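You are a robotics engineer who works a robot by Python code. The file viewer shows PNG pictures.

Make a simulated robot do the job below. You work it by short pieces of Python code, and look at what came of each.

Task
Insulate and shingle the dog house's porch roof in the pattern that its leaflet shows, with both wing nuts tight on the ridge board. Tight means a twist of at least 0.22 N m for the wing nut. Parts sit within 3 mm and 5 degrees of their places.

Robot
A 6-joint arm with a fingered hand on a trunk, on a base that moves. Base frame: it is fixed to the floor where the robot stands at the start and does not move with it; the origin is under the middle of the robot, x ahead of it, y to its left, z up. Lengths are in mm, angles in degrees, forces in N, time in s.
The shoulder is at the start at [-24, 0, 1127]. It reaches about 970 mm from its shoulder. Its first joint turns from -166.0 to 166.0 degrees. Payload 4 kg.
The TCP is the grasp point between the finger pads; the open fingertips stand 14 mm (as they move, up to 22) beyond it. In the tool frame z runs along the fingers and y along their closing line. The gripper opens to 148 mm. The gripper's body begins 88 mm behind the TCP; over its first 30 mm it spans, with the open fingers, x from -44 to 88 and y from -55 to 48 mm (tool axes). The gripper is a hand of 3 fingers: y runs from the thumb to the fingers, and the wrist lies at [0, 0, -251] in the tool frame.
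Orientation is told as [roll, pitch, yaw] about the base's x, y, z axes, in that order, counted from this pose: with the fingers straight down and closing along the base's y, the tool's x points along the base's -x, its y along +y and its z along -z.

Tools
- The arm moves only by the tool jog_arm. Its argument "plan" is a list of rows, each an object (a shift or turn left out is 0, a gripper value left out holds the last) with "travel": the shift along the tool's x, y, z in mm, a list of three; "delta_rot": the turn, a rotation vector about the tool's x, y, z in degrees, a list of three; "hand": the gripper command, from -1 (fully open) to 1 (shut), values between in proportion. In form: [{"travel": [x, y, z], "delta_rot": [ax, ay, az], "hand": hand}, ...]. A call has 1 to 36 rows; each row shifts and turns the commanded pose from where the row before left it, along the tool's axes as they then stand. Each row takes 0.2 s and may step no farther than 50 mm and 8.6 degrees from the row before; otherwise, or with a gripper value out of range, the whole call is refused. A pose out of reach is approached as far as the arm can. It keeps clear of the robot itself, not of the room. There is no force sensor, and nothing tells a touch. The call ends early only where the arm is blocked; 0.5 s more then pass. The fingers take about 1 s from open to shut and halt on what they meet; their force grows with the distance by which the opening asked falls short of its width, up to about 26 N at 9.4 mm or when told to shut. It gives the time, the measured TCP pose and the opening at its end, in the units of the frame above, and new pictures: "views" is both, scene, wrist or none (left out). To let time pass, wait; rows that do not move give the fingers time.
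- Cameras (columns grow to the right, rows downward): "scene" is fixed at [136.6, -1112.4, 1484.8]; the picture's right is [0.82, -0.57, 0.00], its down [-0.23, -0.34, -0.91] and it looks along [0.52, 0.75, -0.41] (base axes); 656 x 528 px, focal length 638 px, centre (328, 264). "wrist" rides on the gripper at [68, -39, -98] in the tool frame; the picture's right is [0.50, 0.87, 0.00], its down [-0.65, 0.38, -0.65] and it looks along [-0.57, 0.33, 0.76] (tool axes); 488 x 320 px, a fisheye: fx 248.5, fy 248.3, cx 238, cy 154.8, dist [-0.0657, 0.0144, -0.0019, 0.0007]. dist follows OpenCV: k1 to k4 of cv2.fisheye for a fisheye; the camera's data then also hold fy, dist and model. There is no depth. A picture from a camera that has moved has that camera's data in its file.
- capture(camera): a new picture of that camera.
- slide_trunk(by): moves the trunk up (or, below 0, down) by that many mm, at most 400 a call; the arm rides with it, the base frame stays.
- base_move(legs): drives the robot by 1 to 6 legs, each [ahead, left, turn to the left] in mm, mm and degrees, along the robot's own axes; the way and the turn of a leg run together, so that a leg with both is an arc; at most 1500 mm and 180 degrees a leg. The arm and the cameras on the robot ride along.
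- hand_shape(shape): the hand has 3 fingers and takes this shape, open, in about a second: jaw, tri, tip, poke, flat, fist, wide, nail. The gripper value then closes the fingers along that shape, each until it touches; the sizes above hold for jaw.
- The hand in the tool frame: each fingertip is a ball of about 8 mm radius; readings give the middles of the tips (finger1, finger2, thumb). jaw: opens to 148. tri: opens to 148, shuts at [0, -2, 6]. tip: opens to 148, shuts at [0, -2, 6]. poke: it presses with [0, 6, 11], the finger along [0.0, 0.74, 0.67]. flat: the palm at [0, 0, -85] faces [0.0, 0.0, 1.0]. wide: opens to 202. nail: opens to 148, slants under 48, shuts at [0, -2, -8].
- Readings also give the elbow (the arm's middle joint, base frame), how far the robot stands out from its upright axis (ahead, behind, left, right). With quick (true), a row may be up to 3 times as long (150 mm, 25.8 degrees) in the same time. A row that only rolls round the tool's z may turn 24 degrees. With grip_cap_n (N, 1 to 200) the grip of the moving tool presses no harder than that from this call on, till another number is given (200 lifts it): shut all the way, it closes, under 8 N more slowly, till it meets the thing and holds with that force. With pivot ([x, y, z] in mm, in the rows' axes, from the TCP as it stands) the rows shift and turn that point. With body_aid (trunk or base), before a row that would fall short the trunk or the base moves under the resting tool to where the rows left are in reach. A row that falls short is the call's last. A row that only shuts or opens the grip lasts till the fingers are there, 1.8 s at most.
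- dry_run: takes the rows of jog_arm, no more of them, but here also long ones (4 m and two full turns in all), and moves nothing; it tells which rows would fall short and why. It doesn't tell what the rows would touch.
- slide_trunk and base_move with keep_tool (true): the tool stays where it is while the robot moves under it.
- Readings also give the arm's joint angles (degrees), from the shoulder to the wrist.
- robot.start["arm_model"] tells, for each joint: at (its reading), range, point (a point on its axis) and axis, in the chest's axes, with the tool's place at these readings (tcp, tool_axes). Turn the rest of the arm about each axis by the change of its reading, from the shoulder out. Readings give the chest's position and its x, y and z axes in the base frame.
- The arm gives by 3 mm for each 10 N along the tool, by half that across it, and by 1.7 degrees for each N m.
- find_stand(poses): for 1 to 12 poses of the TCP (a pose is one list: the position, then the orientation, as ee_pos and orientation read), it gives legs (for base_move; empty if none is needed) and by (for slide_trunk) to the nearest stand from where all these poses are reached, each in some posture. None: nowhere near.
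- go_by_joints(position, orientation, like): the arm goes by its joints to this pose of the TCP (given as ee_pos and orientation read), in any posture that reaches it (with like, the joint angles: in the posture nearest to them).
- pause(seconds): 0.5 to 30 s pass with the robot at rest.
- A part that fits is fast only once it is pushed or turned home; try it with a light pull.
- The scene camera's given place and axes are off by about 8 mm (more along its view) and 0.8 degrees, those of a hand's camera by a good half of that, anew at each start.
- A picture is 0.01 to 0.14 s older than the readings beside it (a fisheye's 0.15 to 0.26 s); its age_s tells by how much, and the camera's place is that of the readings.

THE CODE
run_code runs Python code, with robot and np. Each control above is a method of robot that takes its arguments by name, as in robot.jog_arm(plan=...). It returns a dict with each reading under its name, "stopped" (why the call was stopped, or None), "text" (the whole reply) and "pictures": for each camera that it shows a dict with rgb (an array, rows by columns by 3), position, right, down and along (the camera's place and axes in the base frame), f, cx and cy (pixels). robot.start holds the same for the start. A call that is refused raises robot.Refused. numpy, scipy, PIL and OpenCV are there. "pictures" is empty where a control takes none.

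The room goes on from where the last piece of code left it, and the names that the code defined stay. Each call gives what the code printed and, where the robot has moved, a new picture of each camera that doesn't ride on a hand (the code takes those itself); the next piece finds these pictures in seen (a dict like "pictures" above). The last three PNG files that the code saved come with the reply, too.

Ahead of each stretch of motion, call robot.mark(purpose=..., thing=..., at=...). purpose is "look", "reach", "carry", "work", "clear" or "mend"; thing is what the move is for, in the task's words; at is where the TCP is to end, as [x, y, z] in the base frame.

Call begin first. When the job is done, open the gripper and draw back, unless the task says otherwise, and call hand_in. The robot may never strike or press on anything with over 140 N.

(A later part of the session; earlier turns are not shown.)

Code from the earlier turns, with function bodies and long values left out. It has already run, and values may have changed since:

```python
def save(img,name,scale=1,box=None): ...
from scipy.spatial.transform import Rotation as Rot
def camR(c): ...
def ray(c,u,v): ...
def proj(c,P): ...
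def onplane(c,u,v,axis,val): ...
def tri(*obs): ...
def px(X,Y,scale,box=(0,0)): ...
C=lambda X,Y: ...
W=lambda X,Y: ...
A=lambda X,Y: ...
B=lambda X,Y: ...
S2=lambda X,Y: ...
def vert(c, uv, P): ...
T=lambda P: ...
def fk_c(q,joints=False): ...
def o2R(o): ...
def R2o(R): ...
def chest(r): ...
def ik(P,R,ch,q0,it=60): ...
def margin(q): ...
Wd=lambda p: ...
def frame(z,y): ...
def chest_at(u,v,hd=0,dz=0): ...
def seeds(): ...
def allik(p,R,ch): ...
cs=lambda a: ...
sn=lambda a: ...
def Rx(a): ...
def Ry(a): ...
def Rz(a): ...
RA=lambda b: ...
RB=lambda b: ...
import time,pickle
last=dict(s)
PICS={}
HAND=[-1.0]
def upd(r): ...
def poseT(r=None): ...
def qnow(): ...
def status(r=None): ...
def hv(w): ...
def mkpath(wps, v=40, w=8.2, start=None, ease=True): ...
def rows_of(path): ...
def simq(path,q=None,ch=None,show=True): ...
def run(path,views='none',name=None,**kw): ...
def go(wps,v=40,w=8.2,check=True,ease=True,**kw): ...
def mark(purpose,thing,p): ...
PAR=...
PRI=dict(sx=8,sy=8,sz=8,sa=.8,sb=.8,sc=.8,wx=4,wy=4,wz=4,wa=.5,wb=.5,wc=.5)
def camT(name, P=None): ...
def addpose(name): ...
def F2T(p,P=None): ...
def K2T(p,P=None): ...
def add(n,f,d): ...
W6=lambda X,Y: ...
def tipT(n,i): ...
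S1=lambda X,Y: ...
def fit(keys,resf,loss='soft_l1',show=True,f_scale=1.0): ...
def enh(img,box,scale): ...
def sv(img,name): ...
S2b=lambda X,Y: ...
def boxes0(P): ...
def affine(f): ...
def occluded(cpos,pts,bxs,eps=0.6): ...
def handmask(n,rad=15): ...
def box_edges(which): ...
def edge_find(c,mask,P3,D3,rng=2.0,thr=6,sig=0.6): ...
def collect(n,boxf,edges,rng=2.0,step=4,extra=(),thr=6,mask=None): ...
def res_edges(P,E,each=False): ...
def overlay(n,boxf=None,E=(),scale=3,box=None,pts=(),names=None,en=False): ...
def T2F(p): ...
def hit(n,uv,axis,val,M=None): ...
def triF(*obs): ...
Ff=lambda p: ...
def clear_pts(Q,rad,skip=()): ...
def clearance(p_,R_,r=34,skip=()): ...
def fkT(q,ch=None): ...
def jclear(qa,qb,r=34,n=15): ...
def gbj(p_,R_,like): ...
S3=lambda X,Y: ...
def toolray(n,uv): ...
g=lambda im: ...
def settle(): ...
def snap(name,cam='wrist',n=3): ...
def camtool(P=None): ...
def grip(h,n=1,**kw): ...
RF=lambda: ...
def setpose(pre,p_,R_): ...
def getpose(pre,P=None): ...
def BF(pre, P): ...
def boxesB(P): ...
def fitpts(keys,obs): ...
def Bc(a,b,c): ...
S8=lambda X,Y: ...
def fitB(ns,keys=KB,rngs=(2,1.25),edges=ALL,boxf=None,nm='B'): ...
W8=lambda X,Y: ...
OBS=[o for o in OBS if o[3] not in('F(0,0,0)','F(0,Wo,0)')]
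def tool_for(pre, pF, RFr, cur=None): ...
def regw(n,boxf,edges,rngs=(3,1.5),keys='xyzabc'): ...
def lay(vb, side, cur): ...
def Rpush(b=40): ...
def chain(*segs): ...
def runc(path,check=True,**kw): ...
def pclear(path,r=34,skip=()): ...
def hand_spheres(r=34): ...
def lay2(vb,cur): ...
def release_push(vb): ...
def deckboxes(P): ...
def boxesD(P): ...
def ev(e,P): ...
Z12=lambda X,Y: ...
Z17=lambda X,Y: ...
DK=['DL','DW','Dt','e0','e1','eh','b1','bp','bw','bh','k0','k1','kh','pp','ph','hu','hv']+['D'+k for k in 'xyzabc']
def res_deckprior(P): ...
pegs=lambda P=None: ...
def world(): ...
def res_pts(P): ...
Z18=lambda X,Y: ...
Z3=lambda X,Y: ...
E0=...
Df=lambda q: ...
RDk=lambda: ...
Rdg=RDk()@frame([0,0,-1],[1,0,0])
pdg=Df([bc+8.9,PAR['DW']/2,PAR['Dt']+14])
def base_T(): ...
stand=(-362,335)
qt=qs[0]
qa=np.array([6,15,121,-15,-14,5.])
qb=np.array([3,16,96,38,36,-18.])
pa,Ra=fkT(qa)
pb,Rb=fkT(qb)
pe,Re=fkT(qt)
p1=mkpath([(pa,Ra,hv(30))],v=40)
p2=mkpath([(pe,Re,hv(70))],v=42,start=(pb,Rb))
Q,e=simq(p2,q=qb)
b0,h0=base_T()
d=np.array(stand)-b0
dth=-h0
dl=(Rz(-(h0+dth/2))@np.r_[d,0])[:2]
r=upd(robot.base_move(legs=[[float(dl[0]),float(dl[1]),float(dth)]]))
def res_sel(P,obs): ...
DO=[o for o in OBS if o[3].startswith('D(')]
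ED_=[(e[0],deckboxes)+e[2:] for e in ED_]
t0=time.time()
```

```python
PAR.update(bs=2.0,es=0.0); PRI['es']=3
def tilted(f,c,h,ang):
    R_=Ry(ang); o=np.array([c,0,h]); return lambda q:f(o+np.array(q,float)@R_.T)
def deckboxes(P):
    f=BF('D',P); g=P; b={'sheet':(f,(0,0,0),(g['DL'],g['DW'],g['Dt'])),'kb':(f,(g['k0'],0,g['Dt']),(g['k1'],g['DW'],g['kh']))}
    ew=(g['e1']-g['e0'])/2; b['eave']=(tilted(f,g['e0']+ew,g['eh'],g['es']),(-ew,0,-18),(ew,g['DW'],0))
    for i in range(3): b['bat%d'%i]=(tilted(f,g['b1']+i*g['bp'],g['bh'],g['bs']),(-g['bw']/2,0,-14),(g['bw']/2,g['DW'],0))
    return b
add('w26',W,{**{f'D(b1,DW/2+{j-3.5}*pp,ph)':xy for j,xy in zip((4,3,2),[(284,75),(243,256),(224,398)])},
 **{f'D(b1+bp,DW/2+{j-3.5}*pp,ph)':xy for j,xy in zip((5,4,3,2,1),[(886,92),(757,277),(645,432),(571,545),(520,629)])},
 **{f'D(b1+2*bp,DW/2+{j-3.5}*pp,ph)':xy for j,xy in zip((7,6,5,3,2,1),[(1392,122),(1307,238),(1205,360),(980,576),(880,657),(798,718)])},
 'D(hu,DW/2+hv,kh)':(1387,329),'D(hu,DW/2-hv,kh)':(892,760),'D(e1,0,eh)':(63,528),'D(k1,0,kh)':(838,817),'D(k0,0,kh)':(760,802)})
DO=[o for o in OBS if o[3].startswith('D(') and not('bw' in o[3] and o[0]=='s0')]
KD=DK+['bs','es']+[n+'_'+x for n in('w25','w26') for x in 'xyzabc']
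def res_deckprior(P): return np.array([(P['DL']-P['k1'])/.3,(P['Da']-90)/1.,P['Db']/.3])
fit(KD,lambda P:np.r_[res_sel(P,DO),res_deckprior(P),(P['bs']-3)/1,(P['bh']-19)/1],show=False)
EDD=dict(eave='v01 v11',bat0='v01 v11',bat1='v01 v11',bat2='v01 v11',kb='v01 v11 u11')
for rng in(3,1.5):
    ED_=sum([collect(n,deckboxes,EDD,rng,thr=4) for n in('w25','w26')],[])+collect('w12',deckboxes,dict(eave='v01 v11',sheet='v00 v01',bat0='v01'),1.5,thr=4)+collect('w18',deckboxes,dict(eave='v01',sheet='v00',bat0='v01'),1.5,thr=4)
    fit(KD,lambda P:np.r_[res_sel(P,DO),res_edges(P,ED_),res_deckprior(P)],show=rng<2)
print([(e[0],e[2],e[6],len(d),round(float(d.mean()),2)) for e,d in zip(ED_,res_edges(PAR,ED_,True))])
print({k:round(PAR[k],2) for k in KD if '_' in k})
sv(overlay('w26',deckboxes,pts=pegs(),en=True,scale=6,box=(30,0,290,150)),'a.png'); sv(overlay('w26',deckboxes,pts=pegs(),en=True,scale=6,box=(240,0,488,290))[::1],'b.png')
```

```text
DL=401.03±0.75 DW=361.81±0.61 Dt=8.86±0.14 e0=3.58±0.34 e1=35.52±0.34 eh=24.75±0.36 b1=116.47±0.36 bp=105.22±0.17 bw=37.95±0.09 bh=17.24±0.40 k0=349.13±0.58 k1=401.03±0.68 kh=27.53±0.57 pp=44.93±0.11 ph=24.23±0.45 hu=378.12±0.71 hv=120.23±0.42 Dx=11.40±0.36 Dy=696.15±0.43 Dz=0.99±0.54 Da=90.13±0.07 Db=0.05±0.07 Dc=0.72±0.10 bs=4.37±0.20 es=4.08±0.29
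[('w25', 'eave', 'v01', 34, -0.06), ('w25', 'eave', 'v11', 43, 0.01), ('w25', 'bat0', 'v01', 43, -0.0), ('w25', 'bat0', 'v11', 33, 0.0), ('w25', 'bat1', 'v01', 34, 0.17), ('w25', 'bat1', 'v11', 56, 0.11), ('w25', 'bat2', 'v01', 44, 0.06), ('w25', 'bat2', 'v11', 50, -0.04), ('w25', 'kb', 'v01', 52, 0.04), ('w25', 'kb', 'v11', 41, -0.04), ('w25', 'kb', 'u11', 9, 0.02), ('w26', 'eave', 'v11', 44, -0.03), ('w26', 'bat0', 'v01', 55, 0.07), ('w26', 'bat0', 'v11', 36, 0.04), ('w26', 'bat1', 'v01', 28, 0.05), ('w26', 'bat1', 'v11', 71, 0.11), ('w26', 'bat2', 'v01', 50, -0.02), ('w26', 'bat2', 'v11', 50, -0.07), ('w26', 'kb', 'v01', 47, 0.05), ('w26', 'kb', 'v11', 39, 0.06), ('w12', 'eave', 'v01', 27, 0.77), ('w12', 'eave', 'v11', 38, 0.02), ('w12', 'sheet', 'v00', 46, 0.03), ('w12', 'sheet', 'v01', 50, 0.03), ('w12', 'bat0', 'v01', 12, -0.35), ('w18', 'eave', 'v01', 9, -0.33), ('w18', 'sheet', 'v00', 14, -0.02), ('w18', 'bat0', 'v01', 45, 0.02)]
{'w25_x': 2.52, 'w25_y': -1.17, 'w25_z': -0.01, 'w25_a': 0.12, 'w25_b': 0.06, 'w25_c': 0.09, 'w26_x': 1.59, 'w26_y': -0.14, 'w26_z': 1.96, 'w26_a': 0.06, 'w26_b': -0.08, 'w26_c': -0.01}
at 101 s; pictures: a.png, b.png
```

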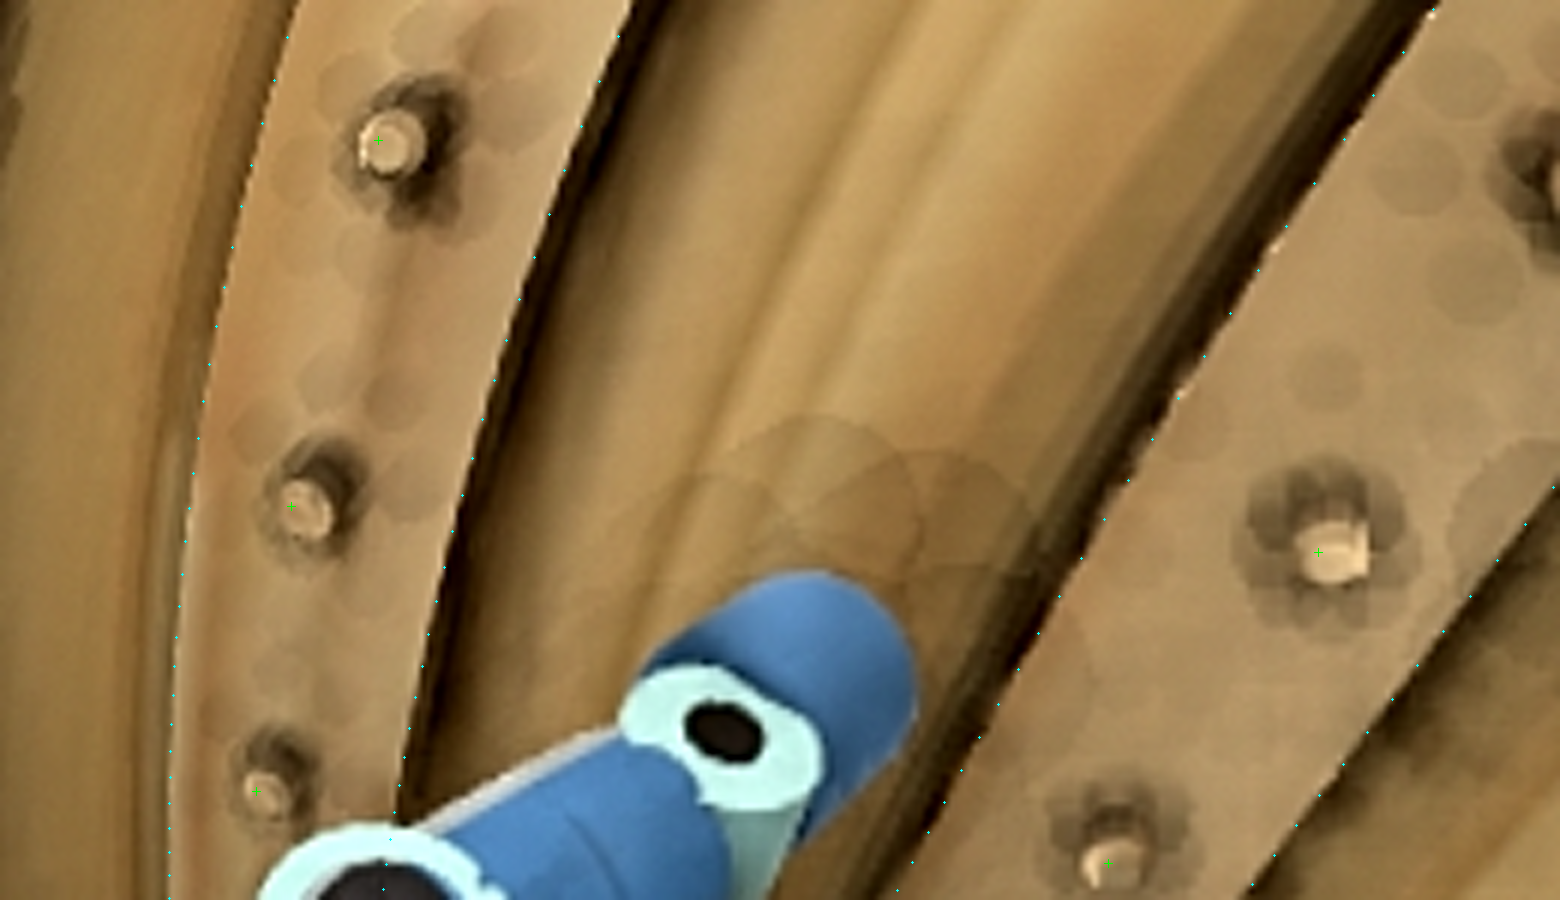

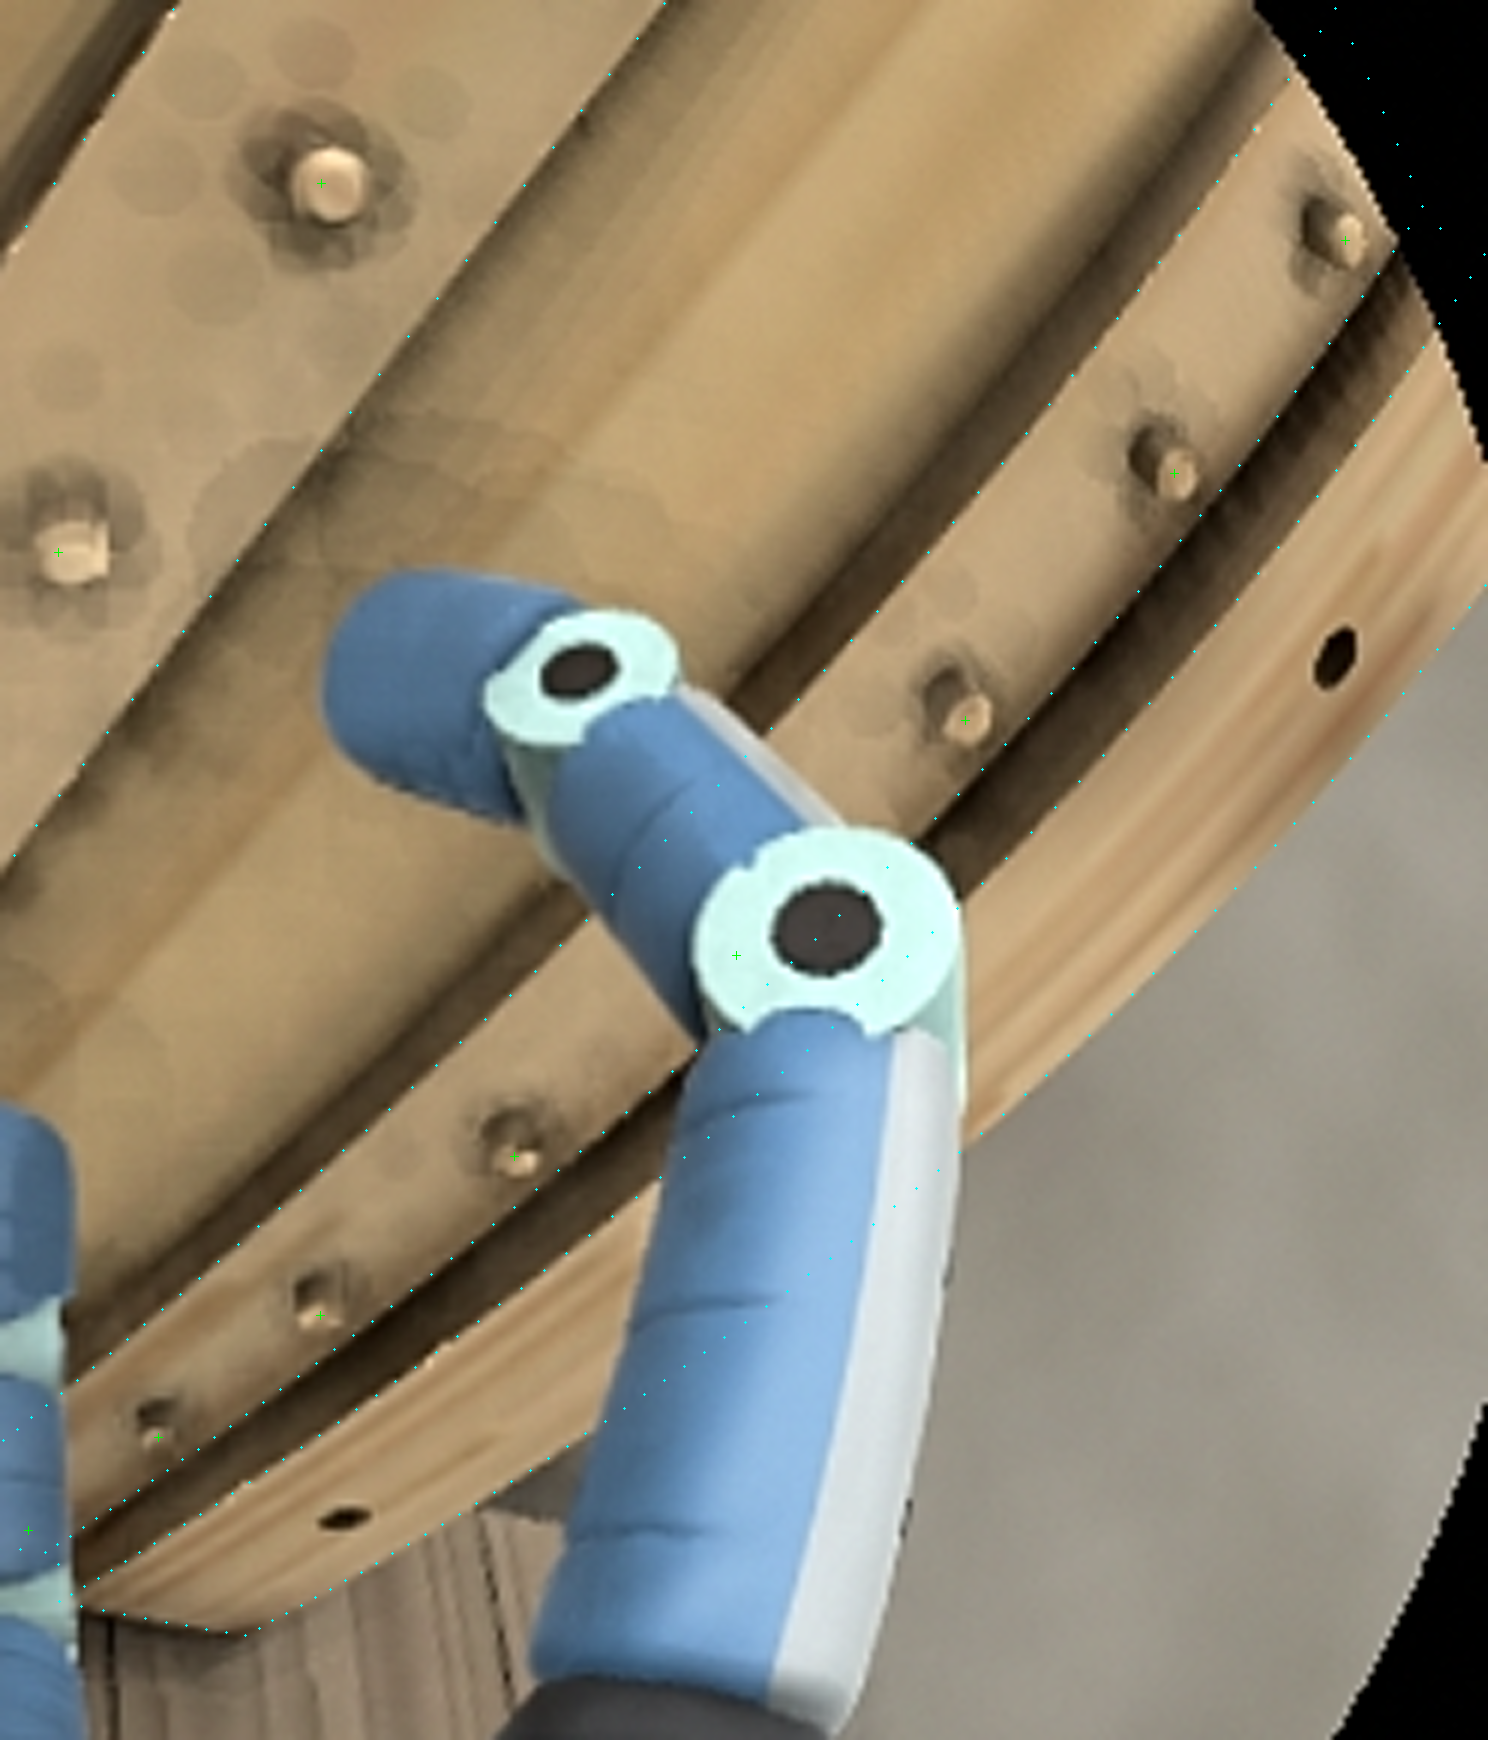

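```python
bc=PAR['b1']+PAR['bp']
Rdg=RDk()@frame([0,0,-1],[-1,0,0]); corr=np.array([PAR['w26_'+x] for x in 'xyz'])*0.5+np.array([PAR['w25_'+x] for x in 'xyz'])*0.5
pdg=Df([bc-7.5,PAR['DW']/2,PAR['Dt']+14])-corr; print(pdg,corr)
p_,R_=poseT()
path=mkpath([((p_+pdg+[0,-16,0])/2+[0,-3,0],R_@Rz(90)),(pdg+[0,-16,0],Rdg,hv(66))],v=20,w=8.3); Q,e=simq(path); print(pclear(path))
if Q[-1][5]<100: print('wrong way')
else:
    mark('reach','deck',pdg); run(path)
    c=snap('w27'); addpose('w27'); status()
    for x in 'xyz': PRI['w27_'+x]=2.5
    sv(overlay('w27',deckboxes,pts=pegs()),'a.png')
```

```text
[258.  670.1 174.1] [ 2.1 -0.7  1. ]
rows 23 err 0.0 margin 29 max dq [0. 0. 0. 0. 0. 8.] end [ -6.  64.  61.  94.  85. 138.]
(7.4, 'bat1', 12)
t 105.7 T [256.7 653.5 174.8] z [-0.003, 1.0, 0.01] y [-1.0, -0.004, 0.004] w 65.9 q [ -6.  64.  60.  94.  86. 138.] stop None
t 106.2 T [256.8 653.4 174.7] z [-0.003, 1.0, 0.008] y [-1.0, -0.004, 0.002] w 65.9 q [ -6.  64.  60.  94.  86. 138.] stop None
at 106 s; pictures: scene, a.png
```

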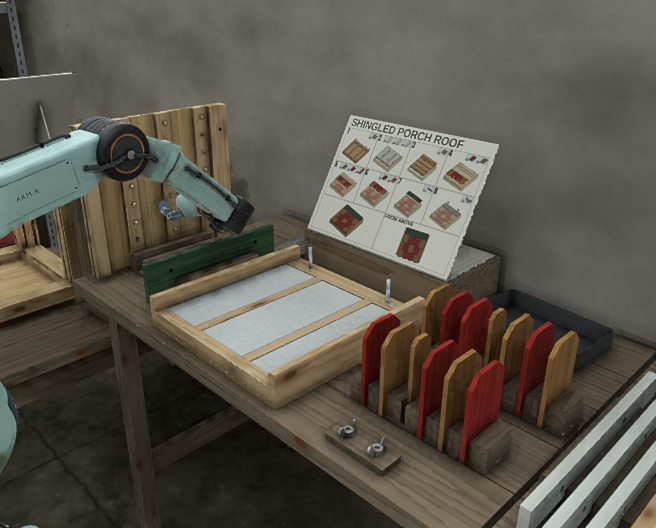

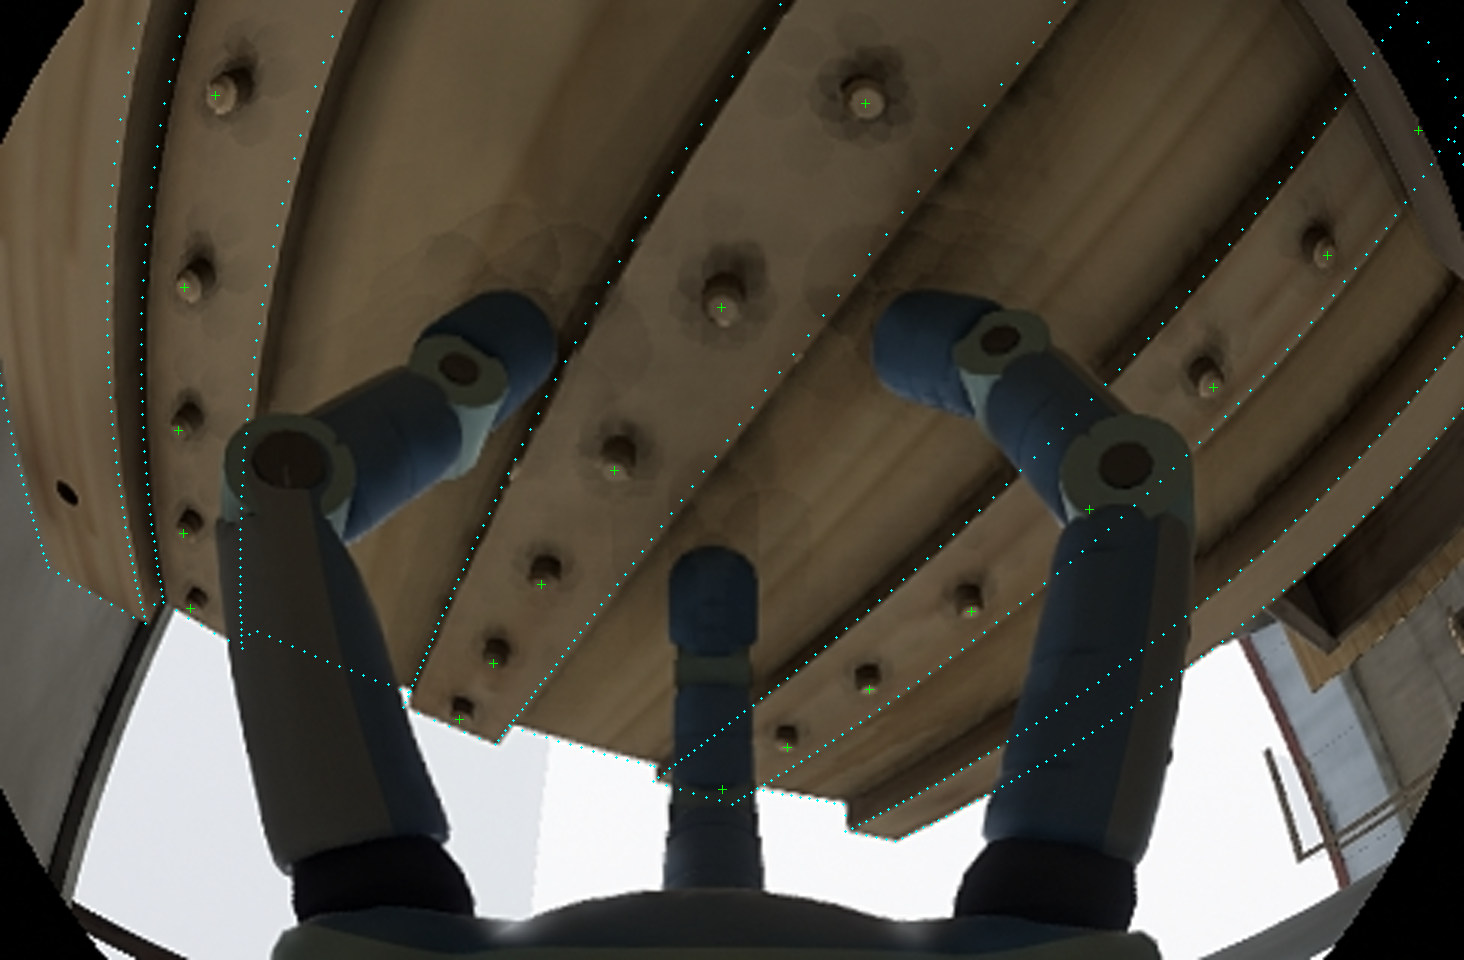

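```python
EDD2=dict(eave='v01 v11 u11',bat0='v01 v11 u11',bat1='v01 v11 u11',bat2='v01 v11 u11',kb='v01 v11 u11',sheet='u11')
for rng in(3,1.5):
    E27=collect('w27',deckboxes,EDD2,rng,thr=4,step=3)
    fit(['w27_'+x for x in 'xyzabc'],lambda P:res_edges(P,E27),show=False)
KD2=KD+['w27_'+x for x in 'xyzabc']
fit(KD2,lambda P:np.r_[res_sel(P,DO),res_edges(P,ED_+E27),res_deckprior(P)])
print([(e[2],e[6],len(d),round(float(d.mean()),2)) for e,d in zip(E27,res_edges(PAR,E27,True))])
print({k:round(PAR[k],2) for k in KD2 if '_' in k})
def tcp_from_cam(n):
    c=camT(n); ct=camtool(); R_=camR(c)@camR(ct).T; return c['position']-R_@ct['position'],R_
def inD(p_): pD,RD_=getpose('D'); return (T2F(p_)-pD)@RD_
pc,Rc=tcp_from_cam('w27'); print('tcp in deck',inD(pc),inD(poseT()[0]),np.degrees(Rot.from_matrix(Rc.T@Rdg).as_rotvec()),'want',PAR['b1']+PAR['bp']-7.5,PAR['DW']/2,PAR['Dt']+14)
sv(overlay('w27',deckboxes,pts=pegs(),en=True,scale=7,box=(110,190,330,290)),'a.png')
```

```text
DL=400.47±0.65 DW=362.20±0.58 Dt=8.91±0.15 e0=2.67±0.25 e1=34.71±0.27 eh=25.74±0.25 b1=115.74±0.30 bp=105.24±0.15 bw=37.99±0.07 bh=18.26±0.26 k0=348.58±0.49 k1=400.47±0.57 kh=28.46±0.30 pp=44.95±0.11 ph=25.23±0.34 hu=377.58±0.66 hv=120.33±0.41 Dx=12.08±0.29 Dy=696.97±0.35 Dz=0.63±0.50 Da=90.09±0.06 Db=0.06±0.06 Dc=0.77±0.08 bs=4.39±0.13 es=4.24±0.21
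[('eave', 'v01', 37, 0.08), ('eave', 'v11', 50, -0.01), ('eave', 'u11', 5, -0.02), ('bat0', 'v01', 57, 0.01), ('bat0', 'v11', 62, -0.02), ('bat1', 'v01', 106, -0.0), ('bat1', 'v11', 40, -0.15), ('bat2', 'v01', 48, 0.09), ('bat2', 'v11', 86, 0.02), ('bat2', 'u11', 9, 0.2), ('kb', 'v01', 90, -0.02), ('kb', 'v11', 31, 0.02), ('kb', 'u11', 12, 0.0), ('sheet', 'u11', 24, -0.13)]
{'w25_x': 2.65, 'w25_y': -1.12, 'w25_z': -0.08, 'w25_a': 0.09, 'w25_b': 0.06, 'w25_c': 0.16, 'w26_x': 1.64, 'w26_y': -0.03, 'w26_z': 1.82, 'w26_a': 0.03, 'w26_b': -0.07, 'w26_c': 0.05, 'w27_x': 1.71, 'w27_y': -0.42, 'w27_z': -0.8, 'w27_a': 0.06, 'w27_b': -0.03, 'w27_c': 0.04}
tcp in deck [211.6 179.5  39.3] [210.2 180.9  40. ] [ 0.4  0.5 -0.1] want 213.48240794999072 181.09979060208664 22.90532713670198
at 106 s; pictures: a.png
```

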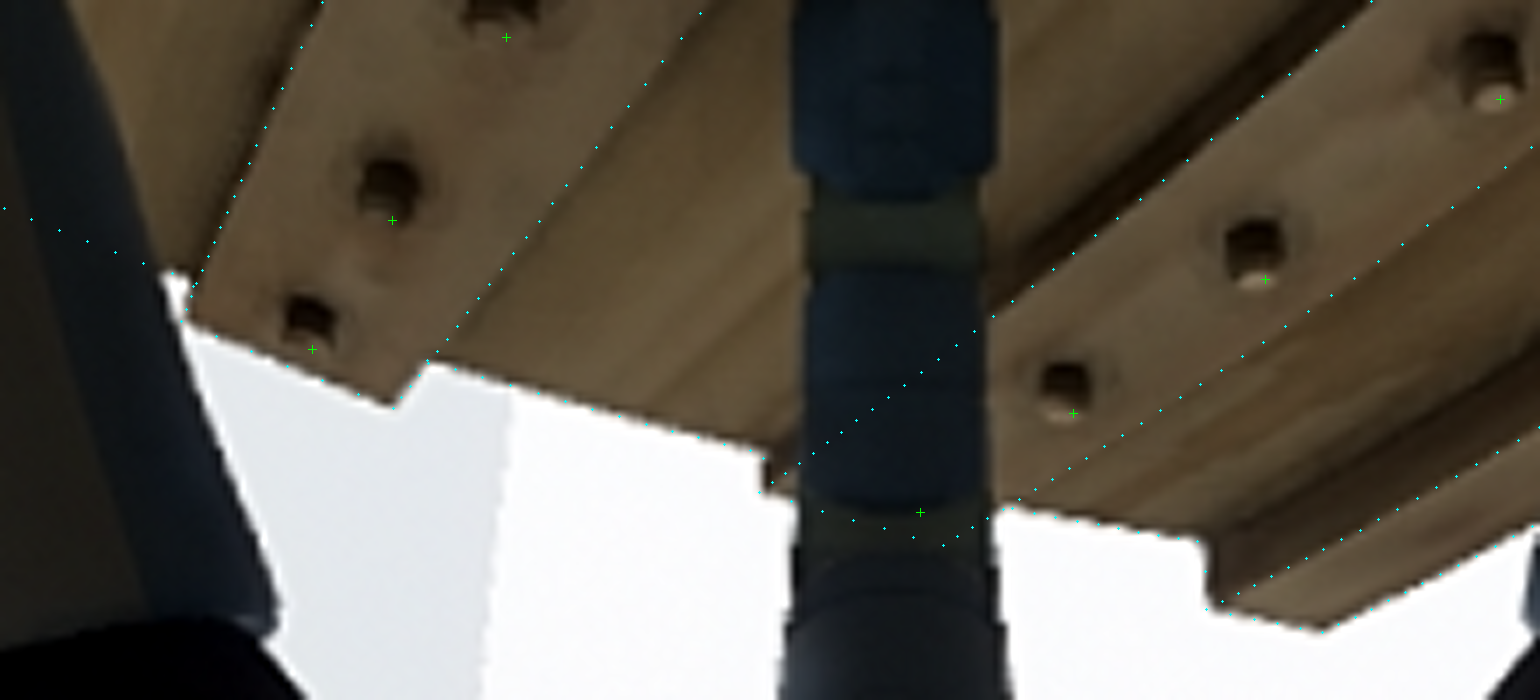

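```python
p_,R_=poseT(); dD=np.array([213.5,181.1,21.4])-inD(pc)
pt=p_+RDk()@dD; Rn=Rdg@Rc.T@R_
go([(pt,Rn,hv(62))],v=6)
c=snap('w28'); addpose('w28'); status(); print(last['fingertips'])
for x in 'xyz': PRI['w28_'+x]=3
regw('w28',deckboxes,EDD2,rngs=(4,1.5)); pc,Rc=tcp_from_cam('w28'); print('tcp in deck',inD(pc),np.degrees(Rot.from_matrix(Rc.T@Rdg).as_rotvec()))
sv(overlay('w28',deckboxes),'a.png')
```

```text
rows 5 err 0.0 margin 29 max dq [0. 0. 0. 0. 0. 0.] end [ -8.  64.  60.  94.  84. 138.]
t 107.4 T [260.6 671.6 174.4] z [0.003, 1.0, 0.004] y [-1.0, 0.003, -0.004] w 62.6 q [ -8.  64.  59.  94.  84. 138.] stop None
t 108.2 T [259.9 671.1 175.7] z [0.003, 1.0, 0.001] y [-1.0, 0.003, -0.003] w 62.6 q [ -8.  64.  59.  94.  84. 138.] stop None
[[33.4, 19.7, 4.9], [-34.7, 20.0, 6.0], [0.2, -38.6, 6.1]]
w28 {'x': 1.95, 'y': -2.86, 'z': -0.55, 'a': 0.83, 'b': -0.09, 'c': -0.09} [('eave', 'v01', 23, 0.1), ('eave', 'v11', 30, -0.02), ('bat0', 'v01', 35, 0.02), ('bat0', 'v11', 46, -0.04), ('bat1', 'v01', 66, -0.01), ('bat1', 'v11', 41, -0.03), ('bat2', 'v01', 53, -0.53), ('bat2', 'v11', 69, 0.14), ('bat2', 'u11', 7, 0.12), ('kb', 'v01', 71, -0.02), ('kb', 'v11', 7, 0.2), ('kb', 'u11', 8, 0.08), ('sheet', 'u11', 18, -0.19)]
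tcp in deck [213.9 180.6  25.2] [-0.1  0.7  0.3]
at 108 s; pictures: scene, a.png
```

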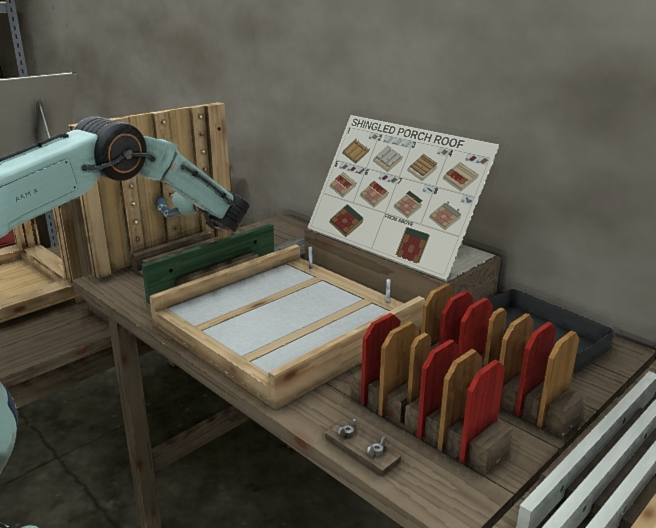

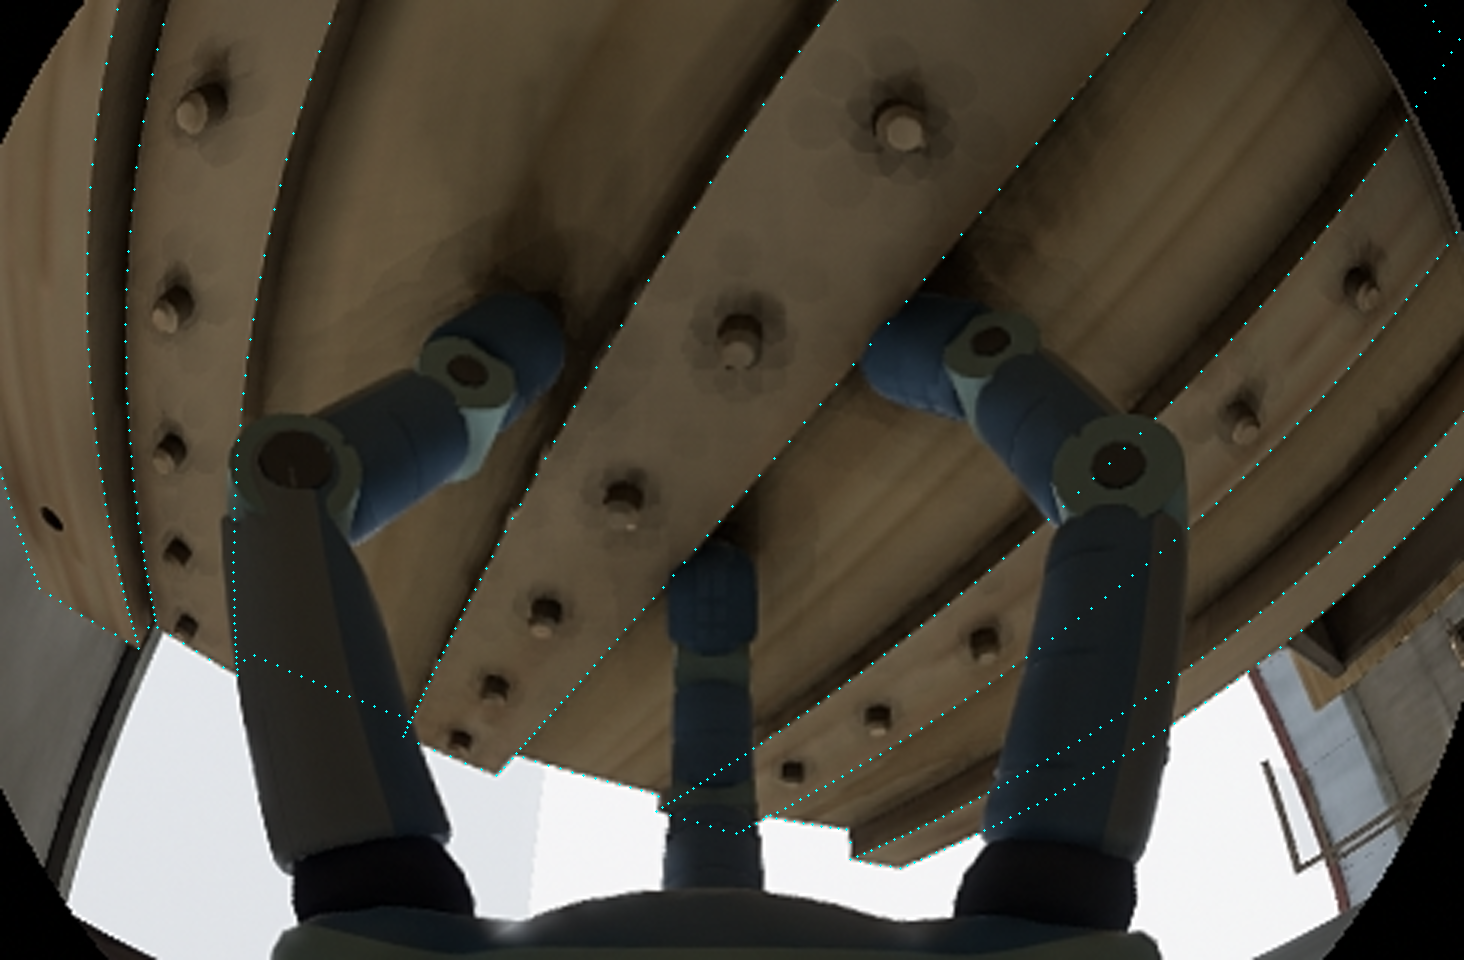

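```python
def rotabout(p_,R_,piv,dR):
    # turn the tool by dR (tool axes) about the tool point piv
    Rn=R_@dR; return p_+R_@np.array(piv,float)-Rn@np.array(piv,float),Rn
p_,R_=poseT(); p1=p_+R_@[0,0,1.0]; piv=[0,-35,6]
path=[(p_,R_,HAND[0]),(p1,R_,hv(54)),(p1,R_,hv(50))]
for a,w_ in((1.5,44),(3,36),(4.5,0),(6,0),(7,0),(7,0),(7,0)): path.append((*rotabout(p1,R_,piv,Rx(a)),hv(w_)))
run(path); print(last['fingertips'])
c=snap('w29'); addpose('w29'); status(); print(last['fingertips'])
for x in 'xyz': PRI['w29_'+x]=5; PAR['w29_'+x]=PAR['w28_'+x]
for x in 'abc': PRI['w29_'+x]=2; PAR['w29_'+x]=PAR['w28_'+x]
regw('w29',deckboxes,EDD2,rngs=(6,3,1.5))
def tipsD(n):
    pc,Rc=tcp_from_cam(n); return [inD(pc+Rc@t) for t in PICS[n]['tips']]
print('touching',tipsD('w28'),'\nnow',tipsD('w29'))
sv(overlay('w29',deckboxes),'a.png')
```

```text
t 110.8 T [258.2 676.3 175.1] z [0.127, 0.992, 0.0] y [-0.992, 0.127, 0.0] w 13.7 q [ -9.  60.  70. 101.  79. 132.] stop None
[[5.1, 4.0, 0.4], [-5.4, 3.9, 0.6], [-0.1, -6.8, -0.2]]
t 111.3 T [259.2 676.8 175. ] z [0.127, 0.992, 0.0] y [-0.992, 0.127, 0.002] w 2.6 q [ -9.  60.  70. 101.  78. 132.] stop None
[[7.2, 4.5, 5.9], [-8.3, 5.3, 6.1], [-0.1, -7.3, 5.3]]
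w29 {'x': 1.94, 'y': -2.85, 'z': 0.08, 'a': 1.21, 'b': -0.07, 'c': -0.03} [('eave', 'v01', 3, 0.2), ('eave', 'v11', 3, -0.05), ('bat0', 'v01', 13, -0.04), ('bat0', 'v11', 13, -0.06), ('bat1', 'v01', 9, -0.13), ('bat1', 'v11', 5, 0.17), ('bat2', 'v01', 16, 0.14), ('bat2', 'v11', 16, 0.27), ('kb', 'v01', 20, -0.09)]
touching [array([194.4, 147.1,  19.8]), array([193.7, 215.2,  19.6]), array([252.5, 180.7,  19.2])] 
now [array([210.8, 174.4,  12. ]), array([210.1, 189.9,  12. ]), array([222.5, 181.6,  14.2])]
at 112 s; pictures: scene, a.png
```

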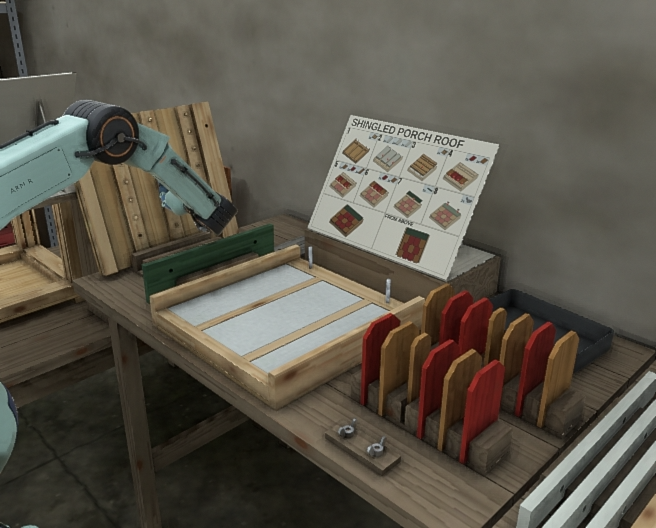

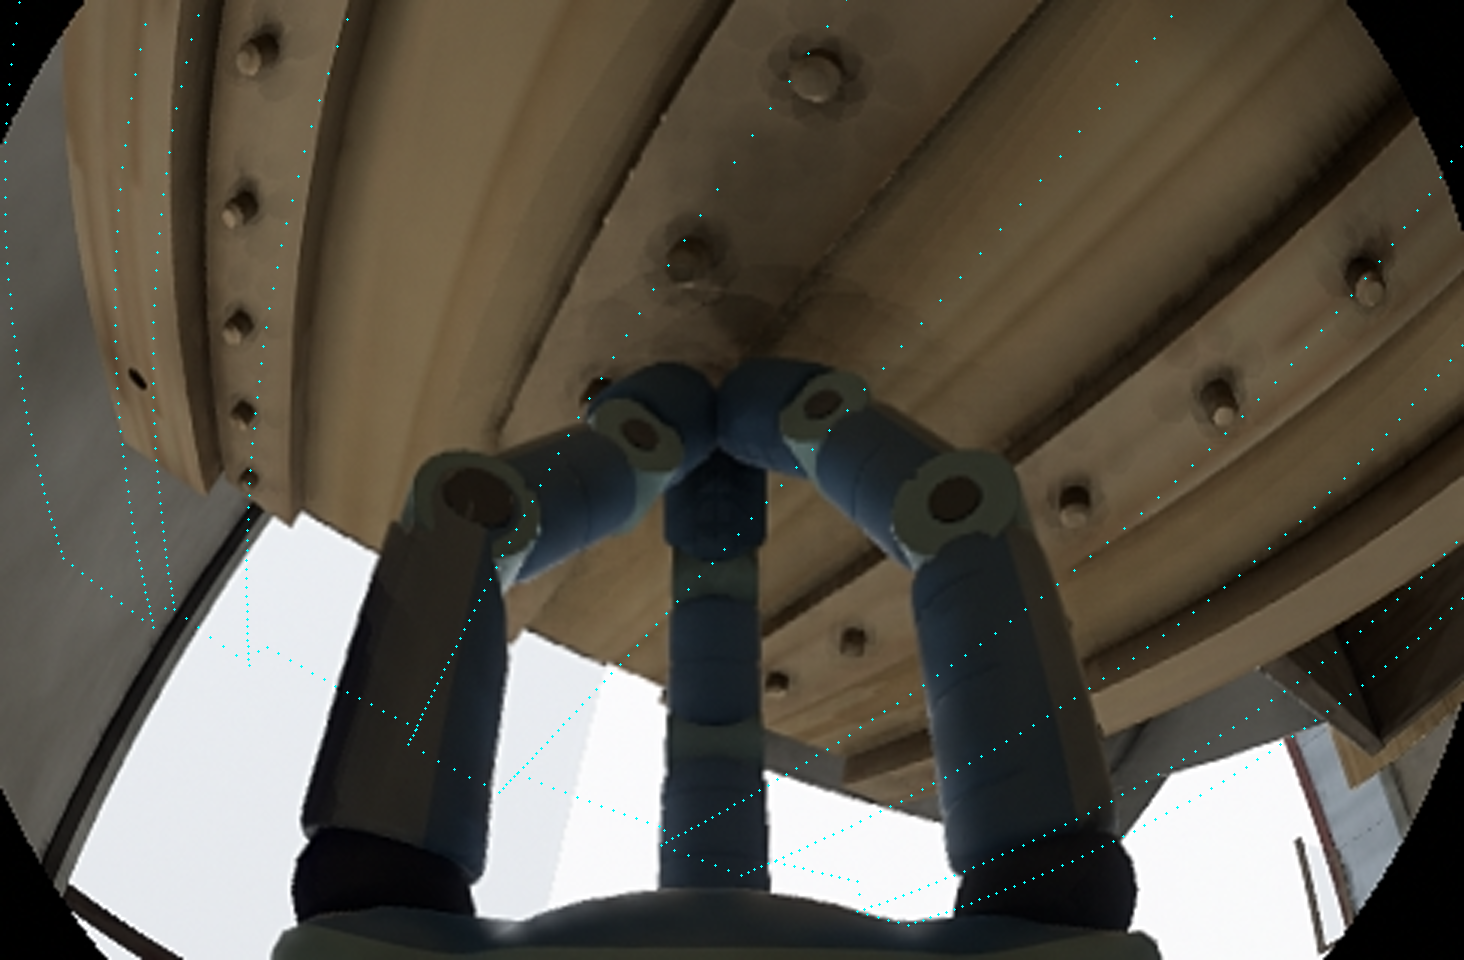

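```python
a=robot.capture(camera='scene')['pictures']['scene']; b=robot.capture(camera='wrist')['pictures']['wrist']
print(np.abs(g(a['rgb'])-g(seen['scene']['rgb']))[100:280,60:260].mean())
save(a['rgb'],'a.png',6,(0,70,270,310)); save(b['rgb'],'b.png',3)
```

```text
0.75841665
at 112 s; pictures: a.png, b.png
```

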